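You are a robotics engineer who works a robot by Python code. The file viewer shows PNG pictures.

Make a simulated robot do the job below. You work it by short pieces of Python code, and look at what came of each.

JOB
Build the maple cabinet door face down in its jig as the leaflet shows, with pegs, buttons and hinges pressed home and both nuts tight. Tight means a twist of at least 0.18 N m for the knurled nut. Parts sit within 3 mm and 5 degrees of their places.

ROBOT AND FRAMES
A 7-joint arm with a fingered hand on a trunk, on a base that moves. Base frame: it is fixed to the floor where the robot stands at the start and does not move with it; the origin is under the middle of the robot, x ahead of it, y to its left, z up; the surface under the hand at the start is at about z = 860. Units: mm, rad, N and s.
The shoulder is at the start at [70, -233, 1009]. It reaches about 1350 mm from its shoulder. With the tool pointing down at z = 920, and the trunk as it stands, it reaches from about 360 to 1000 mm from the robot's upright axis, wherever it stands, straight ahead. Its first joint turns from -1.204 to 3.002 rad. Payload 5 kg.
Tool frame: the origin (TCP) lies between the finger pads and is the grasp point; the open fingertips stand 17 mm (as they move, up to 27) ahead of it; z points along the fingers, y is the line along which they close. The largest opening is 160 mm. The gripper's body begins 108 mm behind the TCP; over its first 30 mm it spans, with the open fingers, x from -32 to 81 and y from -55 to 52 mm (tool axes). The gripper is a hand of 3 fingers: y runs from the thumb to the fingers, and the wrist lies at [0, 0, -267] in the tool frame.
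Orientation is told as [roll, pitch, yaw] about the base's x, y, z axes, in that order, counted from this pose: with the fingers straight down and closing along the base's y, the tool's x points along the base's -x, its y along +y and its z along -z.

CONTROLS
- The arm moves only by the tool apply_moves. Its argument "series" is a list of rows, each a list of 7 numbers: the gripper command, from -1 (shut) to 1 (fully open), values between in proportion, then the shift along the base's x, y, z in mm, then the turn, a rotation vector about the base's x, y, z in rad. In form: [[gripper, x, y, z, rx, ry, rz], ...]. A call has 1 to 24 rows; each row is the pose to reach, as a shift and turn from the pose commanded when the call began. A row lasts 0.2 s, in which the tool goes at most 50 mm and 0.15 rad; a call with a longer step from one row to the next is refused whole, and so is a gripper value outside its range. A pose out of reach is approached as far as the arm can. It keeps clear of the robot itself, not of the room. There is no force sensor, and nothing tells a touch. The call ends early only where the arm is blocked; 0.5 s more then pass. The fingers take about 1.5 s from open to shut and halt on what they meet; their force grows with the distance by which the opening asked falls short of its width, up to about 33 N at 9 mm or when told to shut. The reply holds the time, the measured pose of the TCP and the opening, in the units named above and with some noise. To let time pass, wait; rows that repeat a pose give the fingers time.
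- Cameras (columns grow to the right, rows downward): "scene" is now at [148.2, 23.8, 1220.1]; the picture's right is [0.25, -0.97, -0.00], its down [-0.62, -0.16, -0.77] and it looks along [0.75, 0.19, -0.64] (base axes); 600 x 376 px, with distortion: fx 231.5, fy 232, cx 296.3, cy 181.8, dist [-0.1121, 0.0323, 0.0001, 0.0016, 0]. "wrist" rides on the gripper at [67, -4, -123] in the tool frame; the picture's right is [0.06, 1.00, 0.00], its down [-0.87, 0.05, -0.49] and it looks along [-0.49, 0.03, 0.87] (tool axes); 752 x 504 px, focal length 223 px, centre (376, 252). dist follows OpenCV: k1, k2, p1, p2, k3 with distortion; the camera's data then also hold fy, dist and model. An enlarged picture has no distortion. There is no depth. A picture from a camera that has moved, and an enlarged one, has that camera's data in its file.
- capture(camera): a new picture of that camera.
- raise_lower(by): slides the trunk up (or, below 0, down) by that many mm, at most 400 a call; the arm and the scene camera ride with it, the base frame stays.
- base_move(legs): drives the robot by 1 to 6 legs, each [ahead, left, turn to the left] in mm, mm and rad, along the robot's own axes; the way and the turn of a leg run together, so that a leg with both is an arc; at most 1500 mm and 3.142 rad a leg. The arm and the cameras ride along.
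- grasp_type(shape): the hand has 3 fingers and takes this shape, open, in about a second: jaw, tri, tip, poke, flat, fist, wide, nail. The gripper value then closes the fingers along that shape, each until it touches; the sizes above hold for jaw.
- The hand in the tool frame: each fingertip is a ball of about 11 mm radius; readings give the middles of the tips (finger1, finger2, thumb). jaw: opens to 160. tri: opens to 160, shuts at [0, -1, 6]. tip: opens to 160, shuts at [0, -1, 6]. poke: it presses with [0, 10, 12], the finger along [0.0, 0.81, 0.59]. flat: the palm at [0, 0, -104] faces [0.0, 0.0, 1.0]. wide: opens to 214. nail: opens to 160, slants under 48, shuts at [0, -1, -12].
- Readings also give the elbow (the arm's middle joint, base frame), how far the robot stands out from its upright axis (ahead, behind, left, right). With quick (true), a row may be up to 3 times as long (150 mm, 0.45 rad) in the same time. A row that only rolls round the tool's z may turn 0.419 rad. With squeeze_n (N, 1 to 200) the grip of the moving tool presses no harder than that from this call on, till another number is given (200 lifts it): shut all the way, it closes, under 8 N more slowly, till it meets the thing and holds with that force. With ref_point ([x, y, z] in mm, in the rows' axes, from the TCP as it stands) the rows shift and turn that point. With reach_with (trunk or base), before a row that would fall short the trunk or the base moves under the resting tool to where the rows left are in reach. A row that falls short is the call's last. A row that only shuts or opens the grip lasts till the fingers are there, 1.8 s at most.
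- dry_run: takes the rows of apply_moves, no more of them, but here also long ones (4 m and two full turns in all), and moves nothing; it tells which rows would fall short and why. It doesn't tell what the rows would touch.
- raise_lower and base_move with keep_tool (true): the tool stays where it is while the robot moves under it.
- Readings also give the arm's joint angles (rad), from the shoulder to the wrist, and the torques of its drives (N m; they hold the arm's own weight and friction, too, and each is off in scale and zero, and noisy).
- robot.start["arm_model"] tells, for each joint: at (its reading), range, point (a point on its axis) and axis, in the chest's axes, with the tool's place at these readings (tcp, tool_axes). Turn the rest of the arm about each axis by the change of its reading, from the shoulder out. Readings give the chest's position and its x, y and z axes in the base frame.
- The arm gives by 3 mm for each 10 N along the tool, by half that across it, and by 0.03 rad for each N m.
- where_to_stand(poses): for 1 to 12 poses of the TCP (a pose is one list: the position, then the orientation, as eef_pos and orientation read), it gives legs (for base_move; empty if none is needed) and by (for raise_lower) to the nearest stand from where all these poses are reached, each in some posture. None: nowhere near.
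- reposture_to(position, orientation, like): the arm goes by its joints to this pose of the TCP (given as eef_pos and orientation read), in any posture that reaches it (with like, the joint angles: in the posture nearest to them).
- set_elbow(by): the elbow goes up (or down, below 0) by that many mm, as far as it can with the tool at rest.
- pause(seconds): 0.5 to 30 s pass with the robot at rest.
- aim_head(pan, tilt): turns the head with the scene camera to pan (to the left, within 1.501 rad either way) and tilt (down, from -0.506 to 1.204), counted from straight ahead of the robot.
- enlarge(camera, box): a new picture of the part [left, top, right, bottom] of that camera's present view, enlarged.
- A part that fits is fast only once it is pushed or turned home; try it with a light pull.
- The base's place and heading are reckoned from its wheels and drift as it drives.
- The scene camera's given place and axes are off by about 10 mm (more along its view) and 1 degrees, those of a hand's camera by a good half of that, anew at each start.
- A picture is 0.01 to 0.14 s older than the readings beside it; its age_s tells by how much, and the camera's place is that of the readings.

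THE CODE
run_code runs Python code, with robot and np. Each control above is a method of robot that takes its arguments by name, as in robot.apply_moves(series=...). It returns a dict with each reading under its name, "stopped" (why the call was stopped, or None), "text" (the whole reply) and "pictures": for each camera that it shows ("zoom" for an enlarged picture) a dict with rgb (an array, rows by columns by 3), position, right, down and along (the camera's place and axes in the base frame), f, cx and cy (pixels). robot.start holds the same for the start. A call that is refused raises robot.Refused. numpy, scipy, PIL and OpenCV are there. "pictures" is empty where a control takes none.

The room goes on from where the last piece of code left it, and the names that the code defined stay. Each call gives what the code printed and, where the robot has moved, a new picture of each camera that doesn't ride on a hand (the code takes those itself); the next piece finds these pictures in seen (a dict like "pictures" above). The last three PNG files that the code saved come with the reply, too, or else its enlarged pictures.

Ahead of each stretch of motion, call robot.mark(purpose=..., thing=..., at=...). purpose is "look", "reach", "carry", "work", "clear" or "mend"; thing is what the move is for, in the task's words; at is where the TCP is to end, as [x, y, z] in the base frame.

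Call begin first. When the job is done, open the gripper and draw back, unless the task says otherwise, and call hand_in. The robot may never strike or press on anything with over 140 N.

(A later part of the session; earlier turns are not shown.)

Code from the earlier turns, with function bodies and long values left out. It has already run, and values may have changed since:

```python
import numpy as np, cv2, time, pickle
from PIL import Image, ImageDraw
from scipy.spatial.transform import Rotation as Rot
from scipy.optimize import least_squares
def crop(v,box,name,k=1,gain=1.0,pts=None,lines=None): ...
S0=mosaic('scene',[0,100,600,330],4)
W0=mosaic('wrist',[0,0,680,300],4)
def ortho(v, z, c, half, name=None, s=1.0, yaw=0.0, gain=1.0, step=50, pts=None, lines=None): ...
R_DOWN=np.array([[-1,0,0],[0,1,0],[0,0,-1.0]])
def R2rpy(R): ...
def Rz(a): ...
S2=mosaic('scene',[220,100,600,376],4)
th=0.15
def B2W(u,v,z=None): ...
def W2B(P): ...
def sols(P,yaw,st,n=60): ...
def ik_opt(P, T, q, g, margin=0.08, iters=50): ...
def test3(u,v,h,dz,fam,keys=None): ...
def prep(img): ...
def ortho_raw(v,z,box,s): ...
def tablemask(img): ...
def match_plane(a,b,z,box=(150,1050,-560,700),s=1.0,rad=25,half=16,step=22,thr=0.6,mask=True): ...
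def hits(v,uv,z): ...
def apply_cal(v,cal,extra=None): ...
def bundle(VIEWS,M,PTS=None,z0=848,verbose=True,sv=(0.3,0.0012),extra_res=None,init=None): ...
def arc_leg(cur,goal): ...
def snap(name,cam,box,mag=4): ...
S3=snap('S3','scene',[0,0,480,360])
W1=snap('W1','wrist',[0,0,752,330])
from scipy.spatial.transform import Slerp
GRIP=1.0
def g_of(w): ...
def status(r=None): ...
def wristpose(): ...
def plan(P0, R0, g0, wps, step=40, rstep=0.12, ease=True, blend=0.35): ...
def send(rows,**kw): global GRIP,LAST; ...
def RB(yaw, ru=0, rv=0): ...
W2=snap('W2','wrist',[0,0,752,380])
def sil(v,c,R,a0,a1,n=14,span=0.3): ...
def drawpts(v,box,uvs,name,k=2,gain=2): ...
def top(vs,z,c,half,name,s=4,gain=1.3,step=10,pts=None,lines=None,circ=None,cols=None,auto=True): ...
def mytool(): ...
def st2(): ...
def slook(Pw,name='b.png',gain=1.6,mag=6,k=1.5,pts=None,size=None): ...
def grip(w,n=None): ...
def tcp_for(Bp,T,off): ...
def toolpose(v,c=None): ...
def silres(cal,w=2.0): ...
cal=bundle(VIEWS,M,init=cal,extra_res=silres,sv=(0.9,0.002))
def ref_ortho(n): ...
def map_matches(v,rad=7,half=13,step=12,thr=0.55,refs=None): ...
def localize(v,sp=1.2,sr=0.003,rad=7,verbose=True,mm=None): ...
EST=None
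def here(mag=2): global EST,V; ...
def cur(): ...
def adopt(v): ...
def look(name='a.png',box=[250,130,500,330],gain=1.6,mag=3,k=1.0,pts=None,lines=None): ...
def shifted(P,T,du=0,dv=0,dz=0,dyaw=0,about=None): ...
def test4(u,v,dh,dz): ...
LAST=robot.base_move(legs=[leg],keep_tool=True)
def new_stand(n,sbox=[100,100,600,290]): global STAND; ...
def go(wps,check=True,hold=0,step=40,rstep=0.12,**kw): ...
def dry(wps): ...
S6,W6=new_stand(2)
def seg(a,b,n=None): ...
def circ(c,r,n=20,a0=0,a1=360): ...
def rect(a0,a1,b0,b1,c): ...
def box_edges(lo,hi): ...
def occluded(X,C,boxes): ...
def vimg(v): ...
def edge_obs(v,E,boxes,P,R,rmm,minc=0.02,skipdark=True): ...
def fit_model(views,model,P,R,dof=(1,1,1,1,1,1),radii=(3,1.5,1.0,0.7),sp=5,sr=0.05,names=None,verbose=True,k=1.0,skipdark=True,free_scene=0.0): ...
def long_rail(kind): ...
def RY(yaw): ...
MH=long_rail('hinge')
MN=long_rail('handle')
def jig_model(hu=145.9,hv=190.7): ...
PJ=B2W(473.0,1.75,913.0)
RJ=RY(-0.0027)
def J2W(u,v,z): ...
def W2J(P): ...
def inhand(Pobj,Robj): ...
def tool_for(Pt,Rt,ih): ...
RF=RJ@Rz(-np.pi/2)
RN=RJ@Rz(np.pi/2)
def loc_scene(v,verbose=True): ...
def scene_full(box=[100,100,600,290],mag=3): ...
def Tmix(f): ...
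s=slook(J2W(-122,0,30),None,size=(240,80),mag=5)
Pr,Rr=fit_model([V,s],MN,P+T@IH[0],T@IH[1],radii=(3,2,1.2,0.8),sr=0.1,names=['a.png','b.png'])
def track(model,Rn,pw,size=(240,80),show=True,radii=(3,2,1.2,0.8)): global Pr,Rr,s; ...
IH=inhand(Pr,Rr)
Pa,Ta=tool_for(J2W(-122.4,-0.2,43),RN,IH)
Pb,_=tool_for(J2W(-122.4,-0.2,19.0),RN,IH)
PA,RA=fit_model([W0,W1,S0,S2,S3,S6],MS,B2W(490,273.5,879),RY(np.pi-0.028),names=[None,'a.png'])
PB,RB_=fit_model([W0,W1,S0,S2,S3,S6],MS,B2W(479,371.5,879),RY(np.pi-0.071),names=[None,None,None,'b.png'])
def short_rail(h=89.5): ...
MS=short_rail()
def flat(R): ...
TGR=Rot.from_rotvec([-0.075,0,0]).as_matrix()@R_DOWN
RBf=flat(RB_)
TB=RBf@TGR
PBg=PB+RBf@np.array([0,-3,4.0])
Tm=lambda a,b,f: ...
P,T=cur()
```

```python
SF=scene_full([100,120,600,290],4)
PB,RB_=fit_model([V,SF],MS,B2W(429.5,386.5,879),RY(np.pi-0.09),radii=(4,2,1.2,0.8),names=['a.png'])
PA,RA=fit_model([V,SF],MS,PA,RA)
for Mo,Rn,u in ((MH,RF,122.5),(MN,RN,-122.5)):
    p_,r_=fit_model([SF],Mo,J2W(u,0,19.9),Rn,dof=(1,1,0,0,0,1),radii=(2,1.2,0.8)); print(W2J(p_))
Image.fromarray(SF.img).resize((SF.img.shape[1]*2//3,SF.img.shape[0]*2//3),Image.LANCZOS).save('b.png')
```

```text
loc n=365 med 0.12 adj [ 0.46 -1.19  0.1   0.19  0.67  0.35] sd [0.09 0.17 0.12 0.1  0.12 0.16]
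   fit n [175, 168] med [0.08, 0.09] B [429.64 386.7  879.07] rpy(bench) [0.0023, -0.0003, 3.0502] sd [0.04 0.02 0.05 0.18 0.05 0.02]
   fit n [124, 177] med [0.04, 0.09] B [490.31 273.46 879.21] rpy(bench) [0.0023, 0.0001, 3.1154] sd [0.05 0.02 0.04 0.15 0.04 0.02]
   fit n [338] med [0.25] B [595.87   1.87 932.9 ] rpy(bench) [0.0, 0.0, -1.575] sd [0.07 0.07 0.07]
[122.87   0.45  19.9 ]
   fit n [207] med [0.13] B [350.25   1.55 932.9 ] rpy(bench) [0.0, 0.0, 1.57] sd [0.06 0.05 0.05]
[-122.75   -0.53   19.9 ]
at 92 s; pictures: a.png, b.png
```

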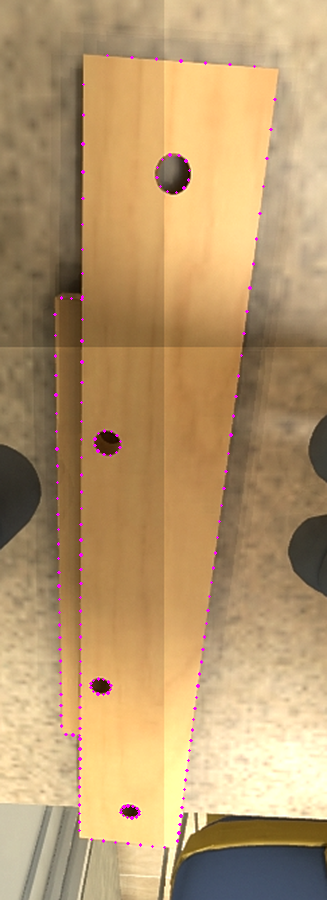

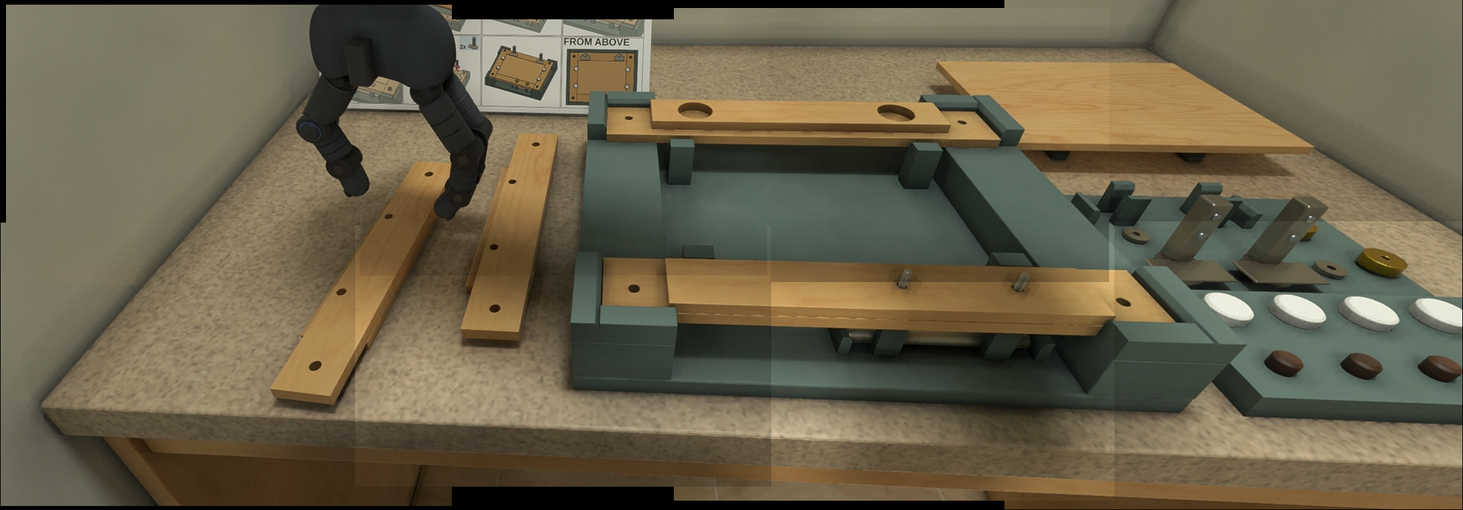

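```python
RBf=flat(RB_); TB=RBf@TGR; PBg=PB+RBf@np.array([0,-3,4.0]); PBg[2]=883.0
robot.mark(purpose='reach',thing='short rail',at=[*map(float,PBg)])
go([(PBg+[0,0,26],TB,GRIP,22),(PBg,TB,GRIP,9)])
here()
p2,r2=fit_model([V],MS,PB,RB_,radii=(3,1.5,0.8),dof=(1,1,0,0,0,1))
assert np.linalg.norm(p2-PB)<2.5
send([[-1,0,0,0,0,0,0]],squeeze_n=12); status(); time.sleep(3)
here(); P,T=cur()
print([W2B(P+T@np.array(t)) for t in LAST['fingertips']])
Pr,Rr=fit_model([V],MS,p2,r2,radii=(3,1.5,0.8),names=['a.png'])
v=look('b.png',box=[200,130,560,380],pts=[P+T@np.array(t) for t in LAST['fingertips']])
```

```text
t 94.2 B [431.24 387.41 882.9 ] rpy [-0.081, -0.003] yaw-th -3.235 w 66.4 q [ 2.37  0.09 -1.93  2.   -0.88  0.57 -1.04] elbowB [ 354.  -50. 1404.] stop None
   tips [[14.9, 43.7, 6.0], [-14.8, 43.4, 7.5], [0.5, -44.3, 5.0]] tq [48.22, 9.75, 18.31, -10.35, 0.56, -0.3, 0.02] chest z 1008.2
   loc n=84 med 0.14 adj [ 0.32 -0.37  1.58 -2.   -1.7  -2.62] sd [0.15 0.13 0.13 0.56 0.74 0.44]
   HERE B [430.52 389.28 882.89] tilt [-78.5  -3.6] yaw-th -3.2298
   fit n [157] med [0.06] B [429.62 386.65 879.07] rpy(bench) [0.0023, -0.0003, 3.0502] sd [0.04 0.02 0.02]
t 96.1 B [431.32 387.29 883.2 ] rpy [-0.083, -0.003] yaw-th -3.236 w 41.2 q [ 2.37  0.09 -1.93  2.   -0.88  0.57 -1.04] elbowB [ 352.  -47. 1406.] stop None
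   tips [[15.3, 31.9, 6.1], [-15.6, 32.1, 5.9], [-0.7, -30.9, 5.6]] tq [46.81, 9.07, 17.47, -10.23, 0.5, -0.27, 0.01] chest z 1008.2
   loc n=80 med 0.14 adj [-0.47 -0.08  0.83 -1.99 -1.12 -1.15] sd [0.15 0.12 0.13 0.51 0.77 0.49]
   HERE B [430.69 389.25 883.2 ] tilt [-80.5  -3. ] yaw-th -3.2306
[array([443.13, 356.71, 874.51]), array([412.33, 359.24, 874.79]), array([432.76, 420.44, 880.11])]
   fit n [150] med [0.05] B [429.98 388.68 879.28] rpy(bench) [0.008, 0.0015, 3.0468] sd [0.05 0.02 0.09 0.28 0.08 0.02]
at 96 s; pictures: scene, a.png, b.png
```

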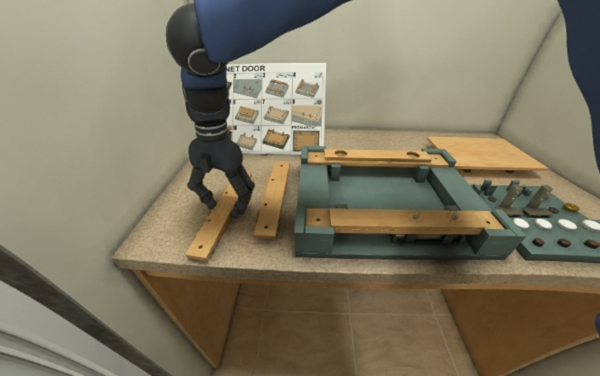

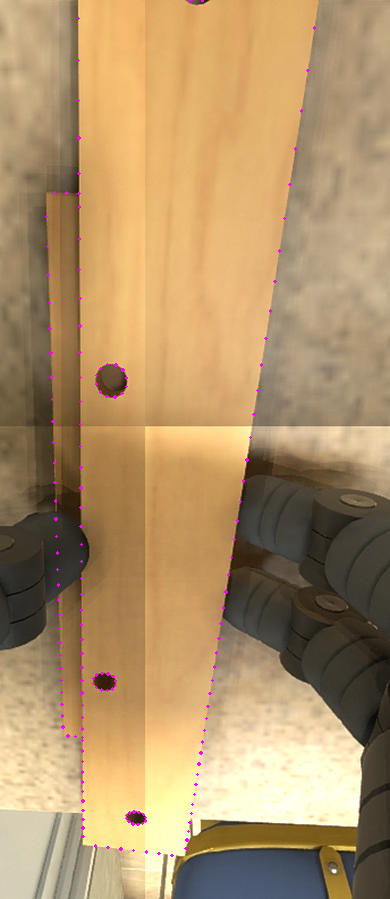

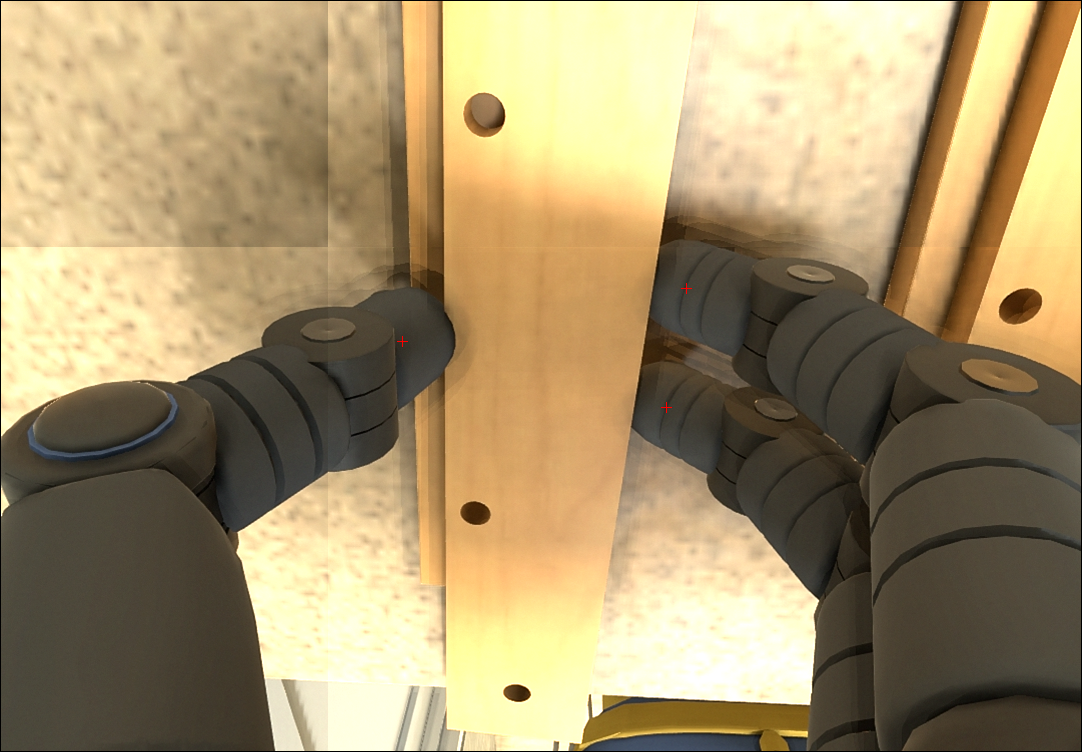

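```python
IH=inhand(Pr,Rr)
RR=RJ@Rz(np.pi)
Pp,Tp=tool_for(J2W(0,-167.5,37),RR,IH); print(W2B(Pp))
robot.mark(purpose='carry',thing='short rail',at=[*map(float,Pp-[0,0,17])])
go([(P+B2W(0,0,8),T,-1,4),(P+B2W(3,-2,32),T,-1,12)])
assert 38<LAST['width']<47
go([(B2W(440,360,970),T,-1,25),(B2W(460,230,995),Tp,-1,38),(B2W(472,-130,990),Tp,-1,42),(Pp+[0,0,12],Tp,-1,22),(Pp,Tp,-1,8)],hold=2)
track(MS,RR,J2W(0,-167,20),size=(130,100))
```

```text
[ 473.22 -165.14  953.92]
t 97.6 B [434.66 385.27 914.5 ] rpy [-0.083, -0.003] yaw-th -3.236 w 40.6 q [ 2.4   0.1  -1.91  1.98 -0.9   0.62 -1.07] elbowB [ 340.  -53. 1414.] stop None
   tips [[14.5, 32.3, 6.7], [-15.6, 32.1, 5.9], [-0.7, -30.9, 5.6]] tq [48.81, 9.48, 19.08, -12.45, 0.36, -0.28, 0.0] chest z 1008.2
t 102.5 B [ 470.36 -168.78  953.2 ] rpy [-0.086, -0.003] yaw-th -3.144 w 40.5 q [ 2.69  0.94 -2.33  2.11 -1.39  0.65 -2.14] elbowB [ 128. -470. 1311.] stop None
   tips [[14.5, 32.3, 6.7], [-15.6, 32.1, 5.9], [-0.7, -30.9, 5.6]] tq [37.01, -25.95, 22.8, -10.09, 0.47, -0.09, -0.03] chest z 1008.5
   loc n=111 med 0.28 adj [-0.02 -0.63  2.68  3.2   1.86  2.13] sd [0.24 0.13 0.2  0.29 0.6  0.36]
   HERE B [ 472.64 -165.95  954.97] tilt [-90.7  -5.2] yaw-th -3.1368
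   fit n [139, 47] med [0.05, 0.73] B [ 472.13 -166.38  950.25] rpy(bench) [-0.0102, -0.0017, -3.1337] sd [0.06 0.02 0.1  0.26 0.07 0.02]
in tool [-0.65  0.95  3.86] -> [-0.49  0.86  4.67] jig [  -0.42 -168.13   37.25] [-10.17  -1.77  10.59]
at 103 s; pictures: scene, a.png, b.png
```

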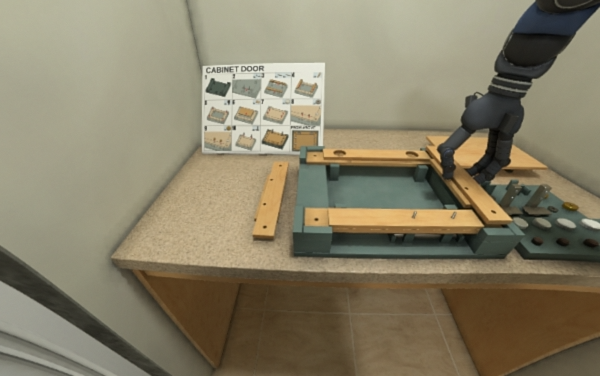

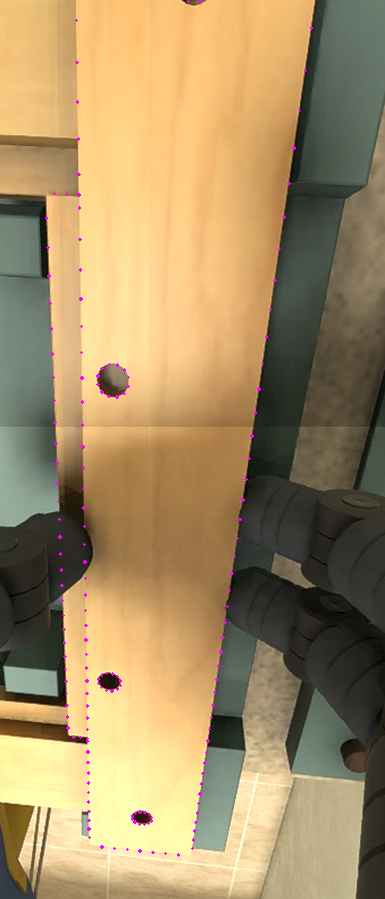

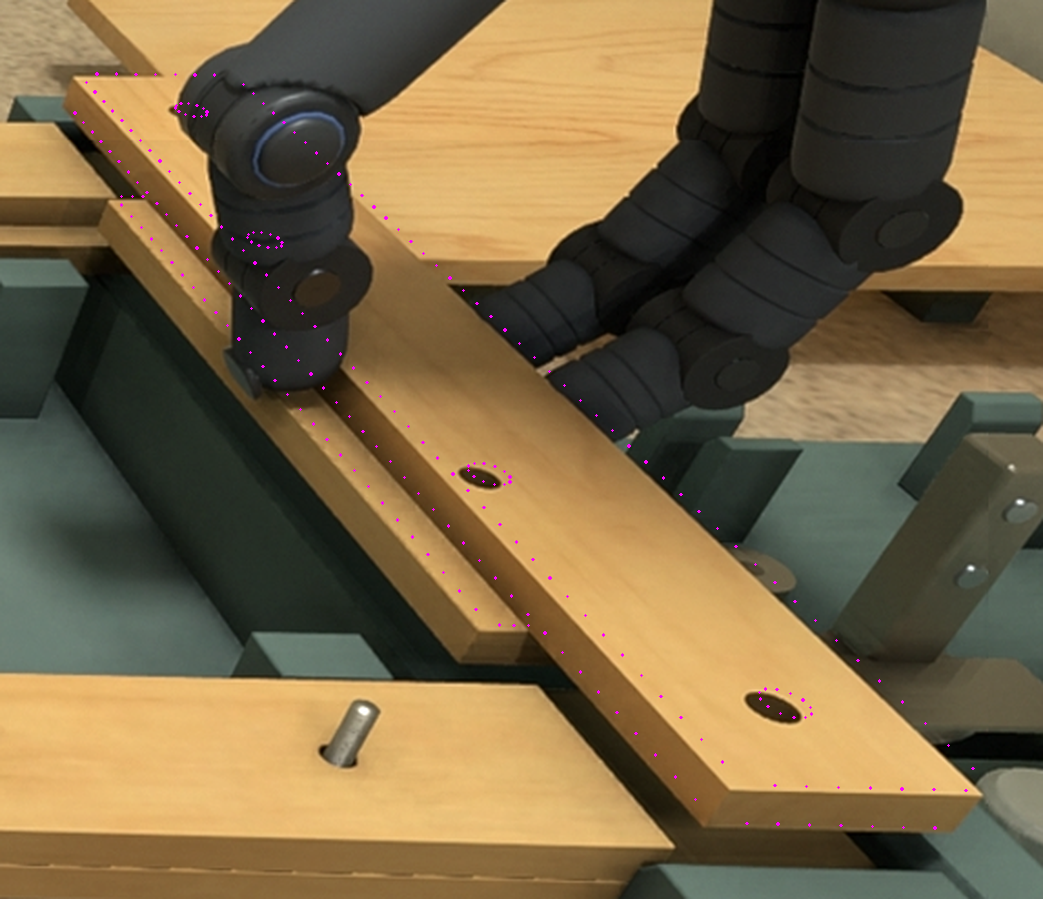

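```python
def topJ(vs,zj,c,half,name,s=4,**kw):
    # top view in jig axes
    global th
    if not isinstance(vs,list): vs=[vs]
    ims=[]
    for v in vs:
        zz=zj
        if isinstance(v,tuple): v,zz=v
        raw=ortho(v,PJ[2]+zz,J2W(c[0],c[1],0),half,None,s,yaw=np.arctan2(RJ[1,0],RJ[0,0])).astype(float)
        g=min(3.0,235/max(40,np.percentile(raw.max(2),97))); im=Image.fromarray(np.clip(raw*g,0,255).astype(np.uint8)); d=ImageDraw.Draw(im); step=kw.get('step',10)
        Tq=lambda p:((half[1]-(p[1]-c[1]))*s-0.5,(half[0]-(p[0]-c[0]))*s-0.5)
        for x in np.arange(np.ceil((c[0]-half[0])/step)*step,c[0]+half[0],step):
            Y=Tq((x,0))[1]; d.line([0,Y,8,Y],fill=(255,255,0)); d.text((10,Y-5),'%g'%x,fill=(255,255,0))
        for y in np.arange(np.ceil((c[1]-half[1])/step)*step,c[1]+half[1],step):
            X=Tq((0,y))[0]; d.line([X,0,X,8],fill=(255,255,0)); d.text((X-10,10),'%g'%y,fill=(255,255,0))
        for p in kw.get('pts',[]):
            X,Y=Tq(p); d.line([X-6,Y,X+6,Y],fill=(255,0,0)); d.line([X,Y-6,X,Y+6],fill=(255,0,0))
        for L in kw.get('lines',[]): d.line([Tq(p) for p in L],fill=(255,0,255))
        for (u,w,rr) in kw.get('circ',[]):
            X,Y=Tq((u,w)); d.ellipse([X-rr*s,Y-rr*s,X+rr*s,Y+rr*s],outline=(255,0,255))
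        ims.append(im)
    cols=kw.get('cols') or len(ims); rows=-(-len(ims)//cols); w,h=ims[0].size; out=Image.new('RGB',(w*cols,h*rows))
    for i,im in enumerate(ims): out.paste(im,((i%cols)*w,(i//cols)*h))
    out.save(name)
topJ([W1,W6,S0],20,(125,-165),(50,50),'a.png',5)
topJ([W1,W2,S0],20,(-125,-165),(50,50),'b.png',5)
topJ([W1,W6,S0],7,(80,-120),(25,25),'c.png',8)
```

```text
at 103 s; pictures: a.png, b.png, c.png
```

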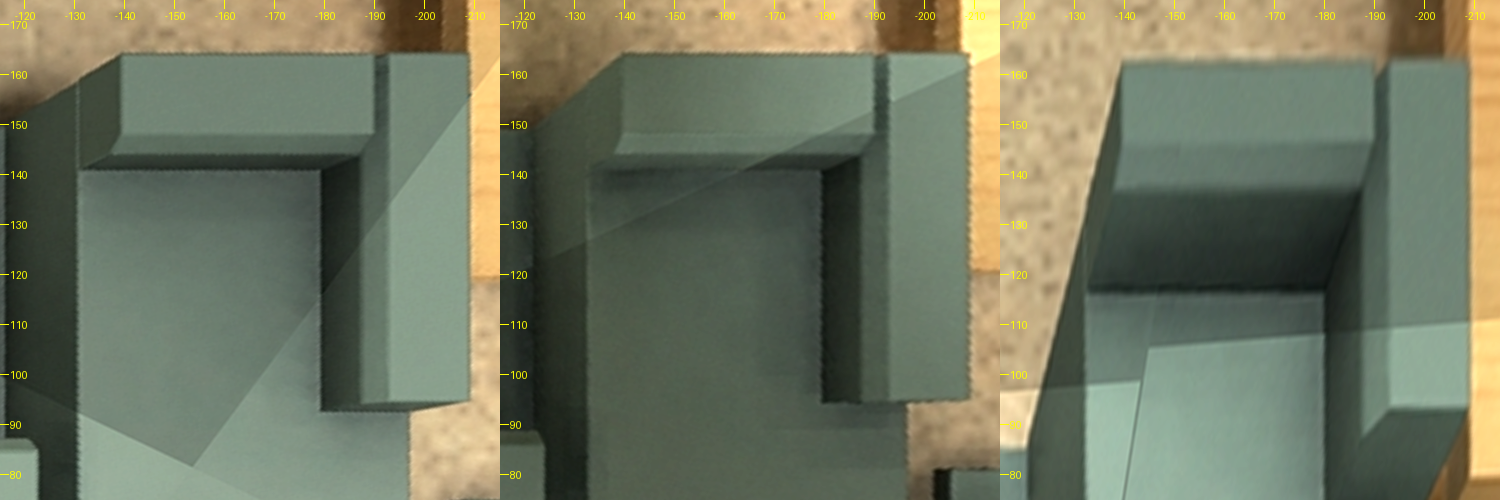

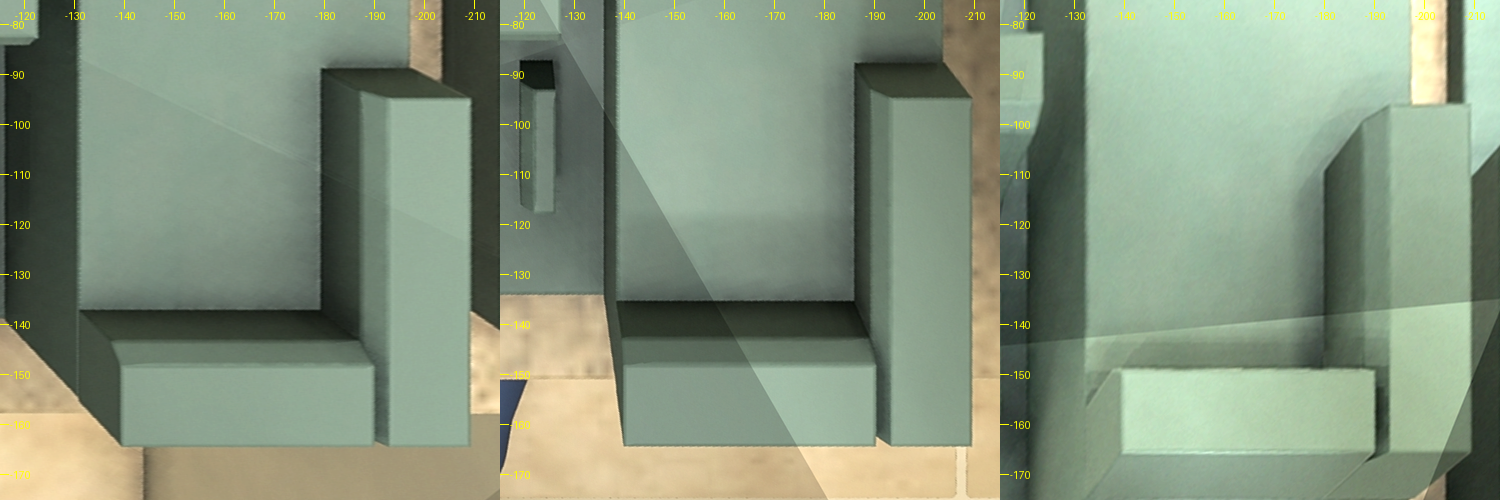

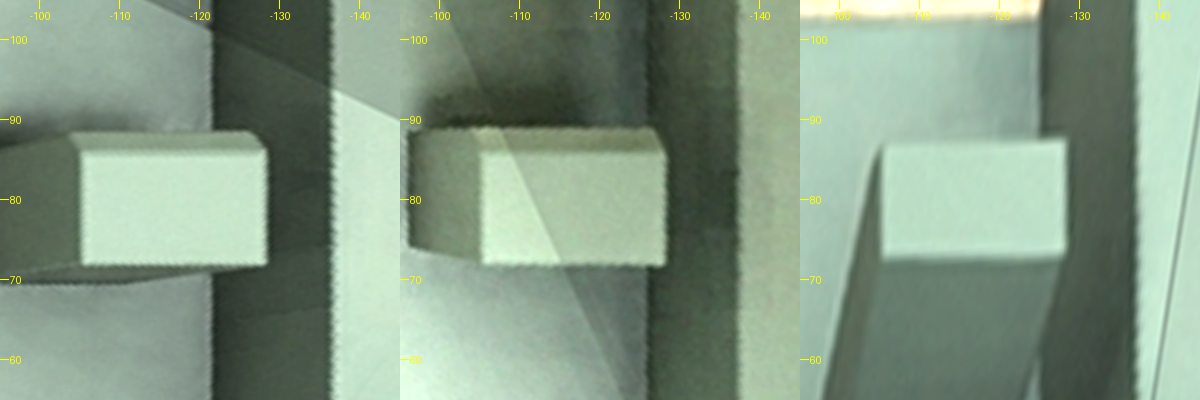

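```python
def jig_model2():
    E=[];boxes=[]; srt=lambda a,b:(min(a,b),max(a,b))
    def addbox(u,v,z): boxes.append(((u[0],v[0],z[0]),(u[1],v[1],z[1])))
    for sv in (1,-1):
        E+=[seg((-140,sv*140,0),(140,sv*140,0)),seg((-92,sv*209.5,0),(92,sv*209.5,0))]
        addbox((-164.6,164.6),srt(sv*140,sv*209.5),(-54,0))
        for su in (1,-1):
            E+=[seg((su*145.7,sv*143,0),(su*145.7,sv*188,0)),seg((su*99,sv*190.7,0),(su*143,sv*190.7,0))]
            E+=[seg((su*164.6,sv*141,19),(su*164.6,sv*208,19),14),seg((su*148.5,sv*140,19),(su*164.6,sv*140,19),5),
                seg((su*95,sv*209.6,19),(su*164.6,sv*209.6,19),14),seg((su*95,sv*193.5,19),(su*95,sv*209.6,19),5)]
            E+=[rect(*srt(su*71.9,su*86),*srt(sv*105.5,sv*129),7.7)]
            addbox(srt(su*147.5,su*164.6),srt(sv*140,sv*209.6),(0,19)); addbox(srt(su*145.7,su*164.6),srt(sv*140,sv*209.6),(0,14))
            addbox(srt(su*95,su*164.6),srt(sv*192.5,sv*209.6),(0,19)); addbox(srt(su*95,su*164.6),srt(sv*190.7,sv*209.6),(0,14))
            addbox(srt(su*71.9,su*87),srt(sv*105.5,sv*129),(-36,7.7))
    return np.vstack(E),boxes
MJ=jig_model2()
STATIC={'jig':(MJ,PJ,RJ),'hinge':(MH,J2W(122.9,0.45,19.9),RF@Rz(-0.0015)),'handle':(MN,J2W(-122.75,-0.5,19.9),RN@Rz(0.0015))}
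def vis_edges(v,model,P,R,occ):
    E=model[0]; X=P+E[:,:3]@R.T; ok=np.ones(len(E),bool)
    for (m,p,r) in occ: ok&=~occluded((X-p)@r,r.T@(v.pos-p),m[1])
    return E[ok]
def locJ(v,held=None,radii=(2.5,1.5,0.9),verbose=True,name=None,wtab=0.5):
    occ=list(STATIC.values())+([held] if held else []); z=cal['z']
    m=getattr(v,'mm',np.zeros((0,4))); x=getattr(v,'extra',np.zeros(6))*[1,1,1,1e3,1e3,1e3]
    sp,sr=(1.2,3.0) if v.cam=='wrist' else (1.0,2.0)
    setp=lambda x:apply_cal(v,cal,x*[1,1,1,1e-3,1e-3,1e-3]); setp(x)
    for rmm in radii:
        O=[]
        for (mo,p,r) in STATIC.values():
            o=edge_obs(v,vis_edges(v,mo,p,r,occ),[],p,r,rmm,skipdark=SKIPD)
            o[:,:3]=p+o[:,:3]@r.T; O.append(o)
        o=np.vstack(O)
        def f(x,raw=False):
            setp(x); d=((v.proj(o[:,:3])-o[:,3:5])*o[:,5:7]).sum(1)/o[:,7]
            t=((hits(v,m[:,:2],z)[:,:2]-m[:,2:])).ravel()
            if raw: return d,t
            d=d/max(0.2,rmm/5); t=t/0.3
            rb=lambda d:np.sign(d)*np.sqrt(np.log1p(d*d))
            return np.concatenate([rb(d)*min(1,np.sqrt(150/max(1,len(d)))),rb(t)*wtab*min(1,np.sqrt(60/max(1,len(m)))),x[:3]/sp,x[3:]/sr])
        res=least_squares(f,x); x=res.x; setp(x)
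    v.extra=x*[1,1,1,1e-3,1e-3,1e-3]; d,t=f(x,True)
    if verbose: print('   locJ',v.cam,'n',len(d),'med %.2f'%np.median(np.abs(d)),'table',len(m),'%.2f'%(np.median(np.abs(t)) if len(t) else 0),'adj',x,'sd',np.sqrt(np.diag(np.linalg.inv(res.jac.T@res.jac))))
    if name:
        im=crop(v,[0,0,v.img.shape[1],v.img.shape[0]],name,1,1.3); dr=ImageDraw.Draw(im)
        for a,dd in zip(v.proj(o[:,:3]),d): dr.ellipse([a[0]-1.5,a[1]-1.5,a[0]+1.5,a[1]+1.5],fill=(255,0,255) if abs(dd)<0.4 else (255,0,0))
        im.save(name)
    return v
SKIPD=True
def update_est():
    global EST
    P,T=toolpose(V); EST=(LAST['clock'],P,T,V); o=R2rpy(T); print('   HERE(J)',W2J(P),'tilt',(o[:2]*1000).round(1),'yaw-J %.4f'%(o[2]-th+0.0027))
def trackJ(model,Rn,pw,size=(200,120),new=True,names=('a.png','b.png')):
    global Pr,Rr,s
    if new: here()
    P,T=cur(); held=(model,P+T@IH[0],T@IH[1])
    locJ(V,held,name=names[0]); update_est(); P,T=cur()
    if new:
        s=slook(pw,None,size=size,mag=5); s.mm=np.zeros((0,4))
    locJ(s,held,name=names[1])
    p1,r1=fit_model([s],model,held[1],held[2],radii=(2.5,1.5,0.8),verbose=False,dof=(1,1,0,0,0,1))
    Pr,Rr=fit_model([V,s],model,P+T@IH[0],T@IH[1],radii=(2.5,1.5,0.8),sr=0.1)
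    print('in tool',IH[0],'->',T.T@(Pr-P),'jig',W2J(Pr),Rot.from_matrix(Rn.T@Rr).as_rotvec()*1000,'| scene only',W2J(p1),Rot.from_matrix(Rn.T@r1).as_rotvec()*1000)
s=slook(J2W(0,-100,20),None,size=(220,120),mag=5); s.mm=np.zeros((0,4))
trackJ(MS,RR,None,new=False)
```

```text
locJ wrist n 447 med 0.10 table 111 0.13 adj [-0.36  0.22  1.1  -1.62 -1.27  0.82] sd [0.11 0.07 0.1  0.13 0.54 0.18]
   HERE(J) [   0.2 -167.4   40.2] tilt [-85.5  -2.8] yaw-J -3.1354
   locJ scene n 538 med 0.18 table 0 0.00 adj [ 0.4  -0.91  0.27 -0.12  0.82 -0.08] sd [0.14 0.29 0.27 0.4  0.35 0.41]
   fit n [133, 175] med [0.06, 0.16] B [ 472.47 -166.11  948.74] rpy(bench) [-0.002, 0.0005, -3.1349] sd [0.05 0.02 0.04 0.19 0.04 0.02]
in tool [-0.65  0.95  3.86] -> [-0.27  0.84  4.4 ] jig [  -0.08 -167.86   35.74] [-2.05  0.51  9.39] | scene only [  -2.61 -165.35   38.06] [-2.18 -0.83  8.76]
at 103 s; pictures: a.png, b.png
```

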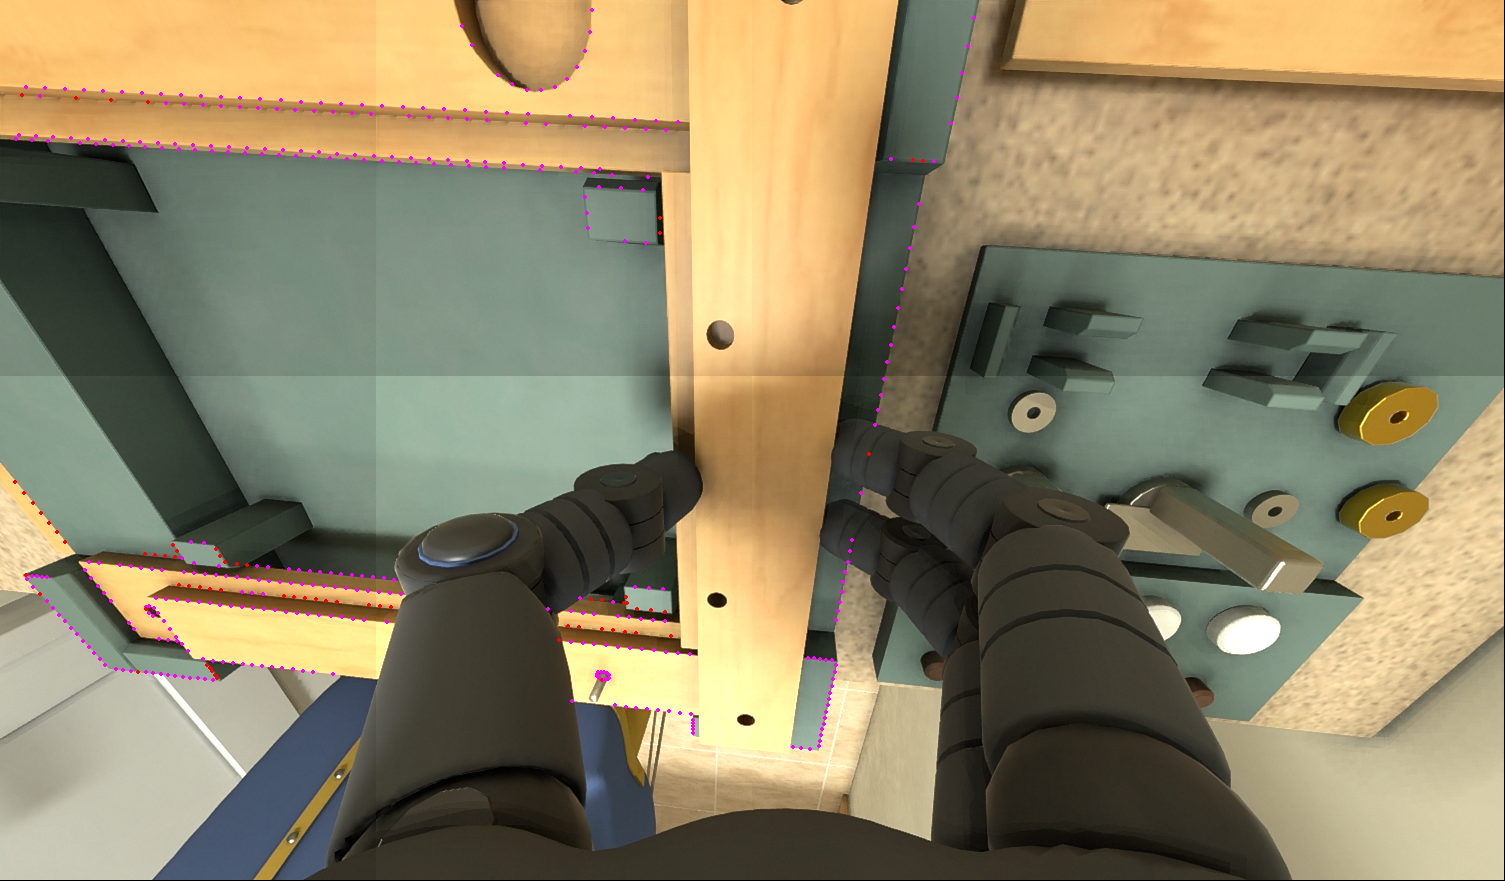

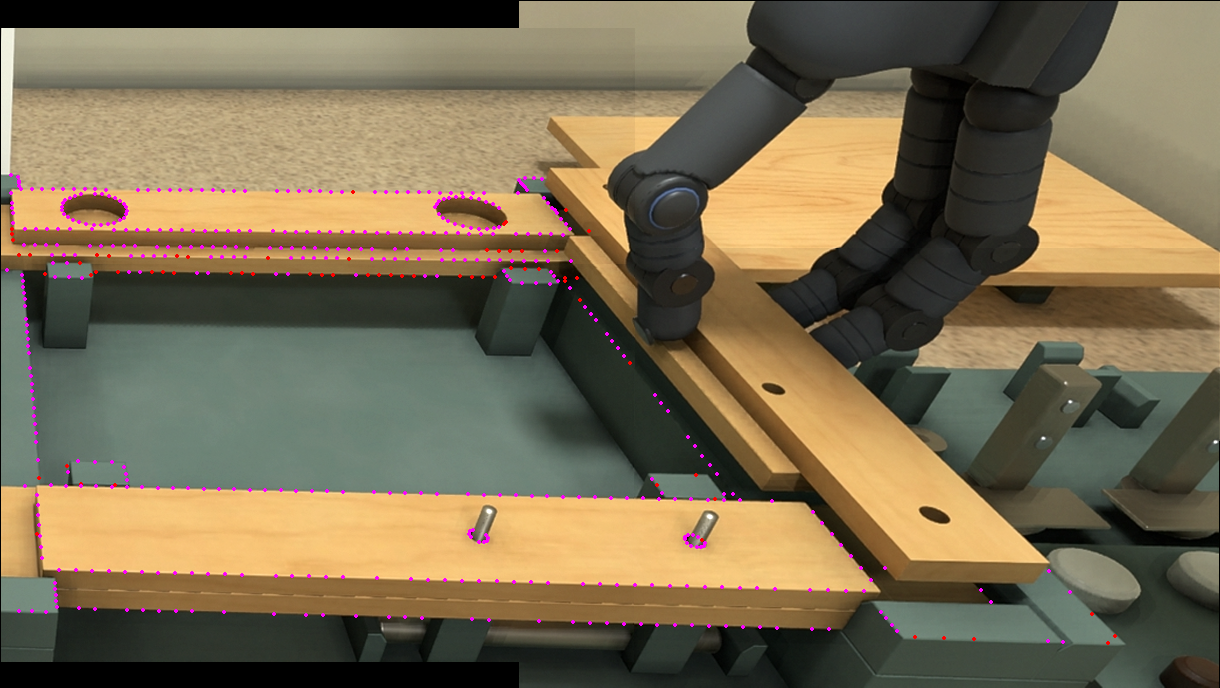

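```python
IH=inhand(Pr,Rr)
Pa,Ta=tool_for(J2W(0,-167.6,33),RR,IH); Pb,_=tool_for(J2W(0,-167.6,26),RR,IH)
go([(Pa,Ta,-1,1.5),(Pb,Ta,-1,2.5)],rstep=0.005)
trackJ(MS,RR,J2W(0,-100,20),size=(220,120))
```

```text
t 104.2 B [ 468.56 -168.61  943.6 ] rpy [-0.09, -0.003] yaw-th -3.153 w 40.5 q [ 2.67  0.95 -2.33  2.12 -1.38  0.63 -2.12] elbowB [ 133. -477. 1307.] stop None
   tips [[14.5, 32.3, 6.7], [-15.6, 32.1, 5.9], [-0.7, -30.9, 5.6]] tq [36.8, -25.44, 22.27, -9.53, 0.29, 0.14, -0.1] chest z 1008.5
   loc n=89 med 0.21 adj [ 0.43  0.51 -0.17 -2.44 -1.28 -1.4 ] sd [0.25 0.13 0.2  0.29 0.67 0.37]
   HERE B [ 472.18 -165.41  942.61] tilt [-84.   -4.3] yaw-th -3.1480
   locJ wrist n 439 med 0.13 table 89 0.14 adj [ 0.16  0.39  0.68 -0.18 -0.63 -0.36] sd [0.11 0.07 0.1  0.13 0.53 0.18]
   HERE(J) [  -0.69 -167.01   30.5 ] tilt [-86.4  -4.6] yaw-J -3.1442
   locJ scene n 547 med 0.19 table 0 0.00 adj [ 0.88 -0.73  0.42 -0.69  1.45 -0.1 ] sd [0.14 0.3  0.29 0.41 0.37 0.42]
   fit n [142, 170] med [0.07, 0.17] B [ 471.7  -165.75  939.29] rpy(bench) [0.0011, -0.0102, 3.1386] sd [0.06 0.02 0.04 0.19 0.04 0.02]
in tool [-0.27  0.84  4.4 ] -> [-0.13  0.85  4.15] jig [  -0.85 -167.5    26.29] [  1.1  -10.18  -0.33] | scene only [   1.65 -168.86   25.16] [-0.62 -0.92 12.12]
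at 104 s; pictures: scene, a.png, b.png
```

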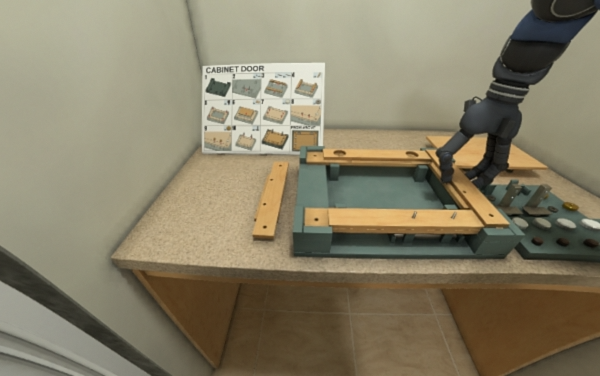

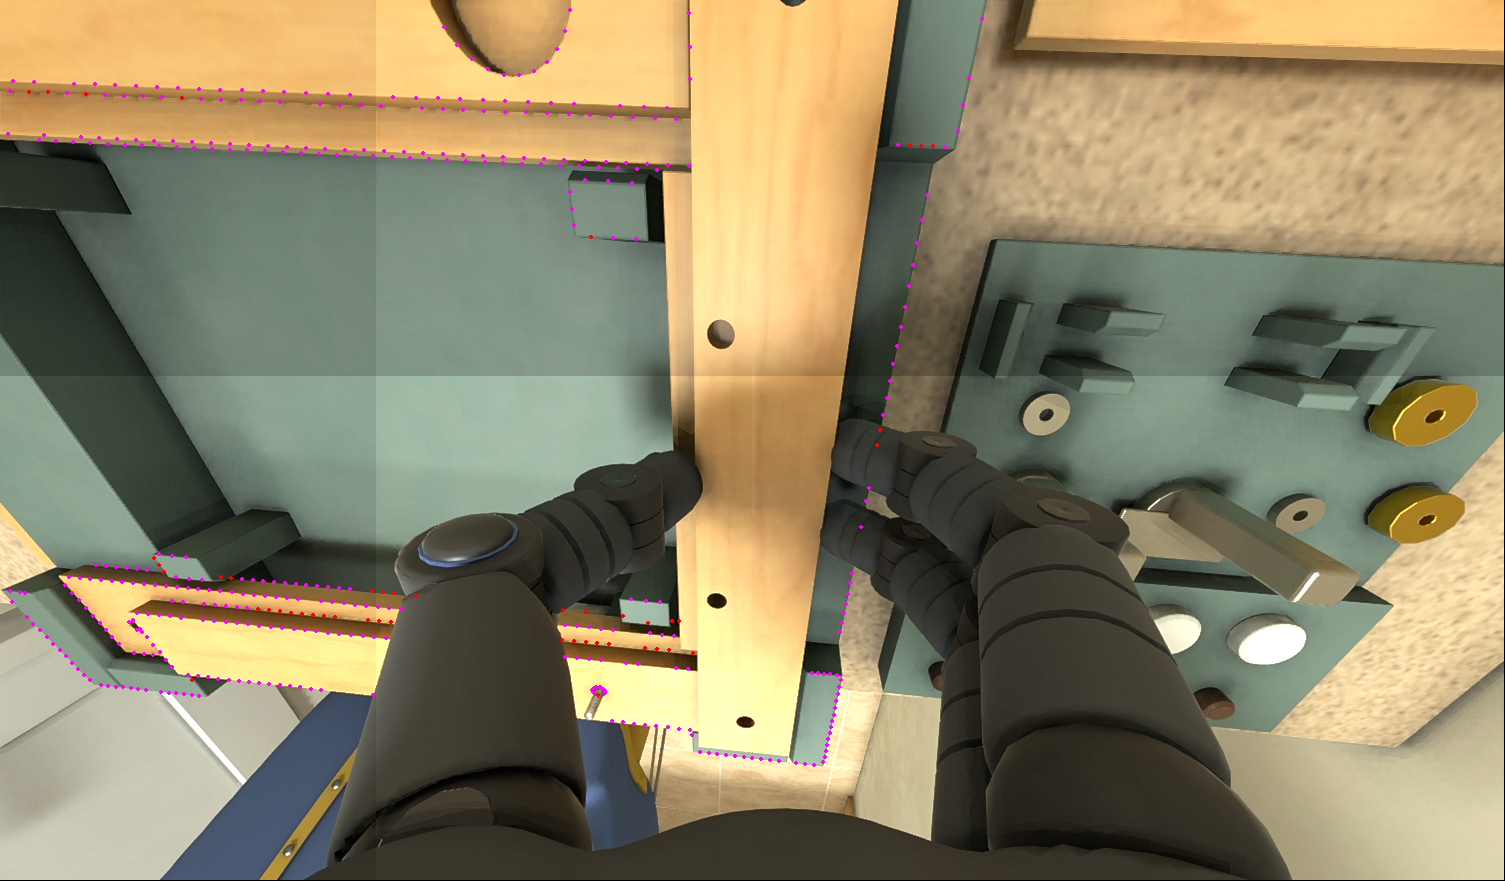

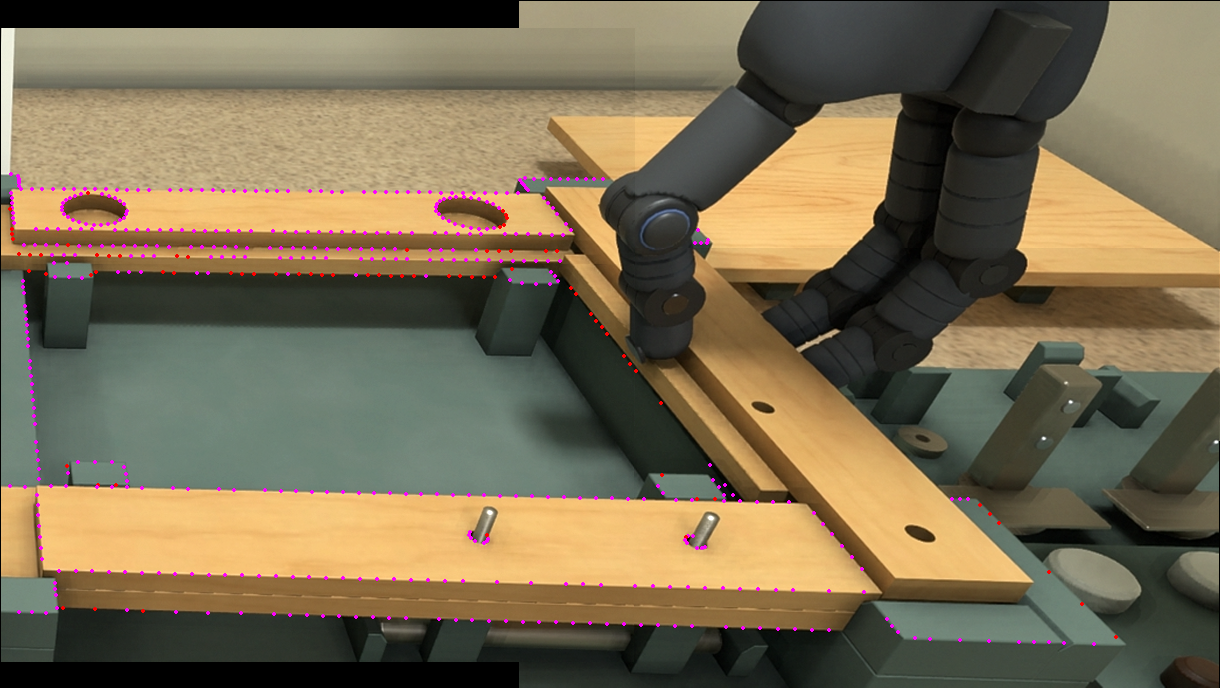

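```python
P,T=cur()
go([(P+B2W(0.8,0,-1),T,-1,1.2),(P+B2W(0.8,0,-7.3),T,-1,2.5)])
IH=inhand(Pr,Rr) if False else IH
trackJ(MS,RR,J2W(0,-100,20),size=(220,120),names=(None,'b.png'))
```

```text
t 105.4 B [ 470.12 -168.34  937.7 ] rpy [-0.088, -0.003] yaw-th -3.153 w 40.5 q [ 2.67  0.96 -2.33  2.12 -1.38  0.62 -2.12] elbowB [ 133. -475. 1304.] stop None
   tips [[14.5, 32.3, 6.7], [-15.6, 32.1, 5.9], [-0.7, -30.9, 5.6]] tq [35.16, -24.88, 21.87, -8.4, 0.45, -0.12, 0.08] chest z 1008.6
   loc n=51 med 0.09 adj [ 1.18 -0.93  0.2  -1.11  0.56 -0.69] sd [0.24 0.15 0.43 1.03 0.73 0.47]
   HERE B [ 472.68 -165.56  937.5 ] tilt [-85.8  -4.2] yaw-th -3.1472
   locJ wrist n 434 med 0.12 table 51 0.10 adj [ 0.98 -1.    0.1  -1.05  0.66 -0.2 ] sd [0.1  0.07 0.1  0.12 0.5  0.18]
   HERE(J) [  -0.09 -167.37   24.4 ] tilt [-85.8  -4.3] yaw-J -3.1440
   locJ scene n 542 med 0.18 table 0 0.00 adj [ 0.64 -0.71  0.48 -0.9   1.27  0.05] sd [0.13 0.31 0.27 0.41 0.35 0.42]
   fit n [144, 156] med [0.07, 0.22] B [ 472.18 -166.05  933.23] rpy(bench) [0.0053, 0.0008, 3.1401] sd [0.06 0.02 0.05 0.21 0.04 0.02]
in tool [-0.27  0.84  4.4 ] -> [-0.25  0.79  4.12] jig [  -0.36 -167.81   20.23] [5.28 0.81 1.22] | scene only [  -0.13 -168.32   20.04] [-2.32 -0.88  2.15]
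at 105 s; pictures: scene, b.png
```

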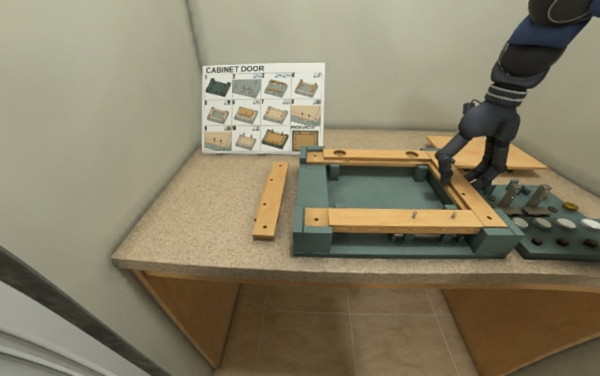

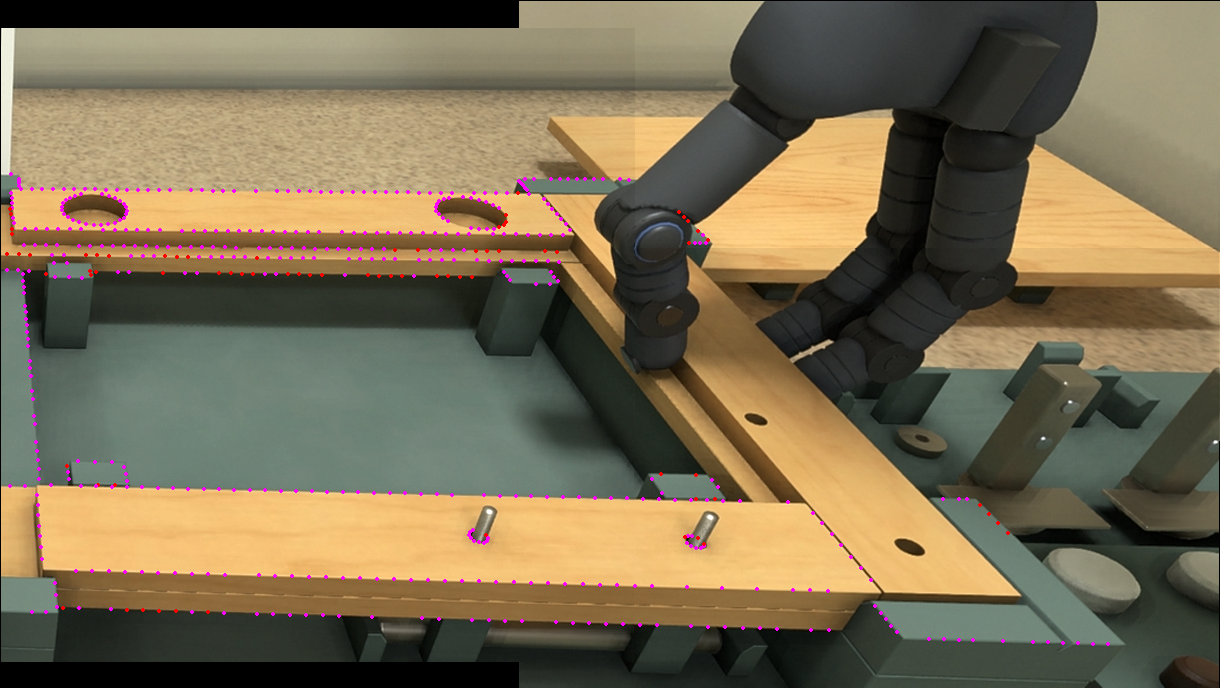

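```python
STATIC['right']=(MS,J2W(-0.2,-167.8,19.9),RR)
P,T=cur()
robot.mark(purpose='clear',thing='short rail',at=[*map(float,P+[0,0,45])])
send([[g_of(58),0,0,0,0,0,0]])
RAf=flat(RA); TA0=RAf@Rot.from_rotvec([-0.03,0,0]).as_matrix()@R_DOWN; TA=RAf@TGR
PAg=PA+RAf@np.array([0,-21.5,0]); PAg[2]=882.0
robot.mark(purpose='reach',thing='short rail',at=[*map(float,PAg)])
go([(P+[0,0,36],T,g_of(60),18),(B2W(480,-80,990),T,g_of(70)),(B2W(488,260,985),TA0,g_of(94)),(PAg+[0,0,55],TA0,g_of(96),25)],step=48,hold=1)
here(); P,T=cur(); locJ(V); update_est(); P,T=cur()
p2,r2=fit_model([V],MS,PA,RA,radii=(3,1.5,0.8),dof=(1,1,0,0,0,1))
top([(V,879)],0,(480,290),(150,110),'a.png',3,step=20,pts=[W2B(P+T@np.array(t)) for t in LAST['fingertips']])
```

```text
t 110.3 B [491.57 291.41 937.6 ] rpy [-0.031, -0.005] yaw-th -3.171 w 94.4 q [ 2.38  0.23 -1.93  1.94 -1.09  0.67 -1.37] elbowB [ 345. -127. 1400.] stop None
   tips [[14.2, 58.1, 5.8], [-14.8, 58.2, 6.1], [0.4, -58.7, 5.2]] tq [50.8, 5.11, 19.26, -10.91, 0.45, -0.28, 0.02] chest z 1008.6
   loc n=167 med 0.18 adj [-0.01 -1.06  1.37 -0.62 -0.68 -0.54] sd [0.18 0.16 0.15 0.49 0.66 0.43]
   HERE B [490.27 293.85 936.35] tilt [-28.7  -5.1] yaw-th -3.1638
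   locJ wrist n 239 med 0.15 table 167 0.13 adj [-0.11 -1.3   1.36  0.43 -1.42 -0.25] sd [0.12 0.08 0.07 0.23 0.49 0.29]
   HERE(J) [ 16.46 292.03  23.28] tilt [-29.7  -4.2] yaw-J -3.1608
   fit n [215] med [0.07] B [490.44 273.55 879.21] rpy(bench) [0.0023, 0.0001, 3.1161] sd [0.05 0.01 0.02]
at 110 s; pictures: scene, a.png
```

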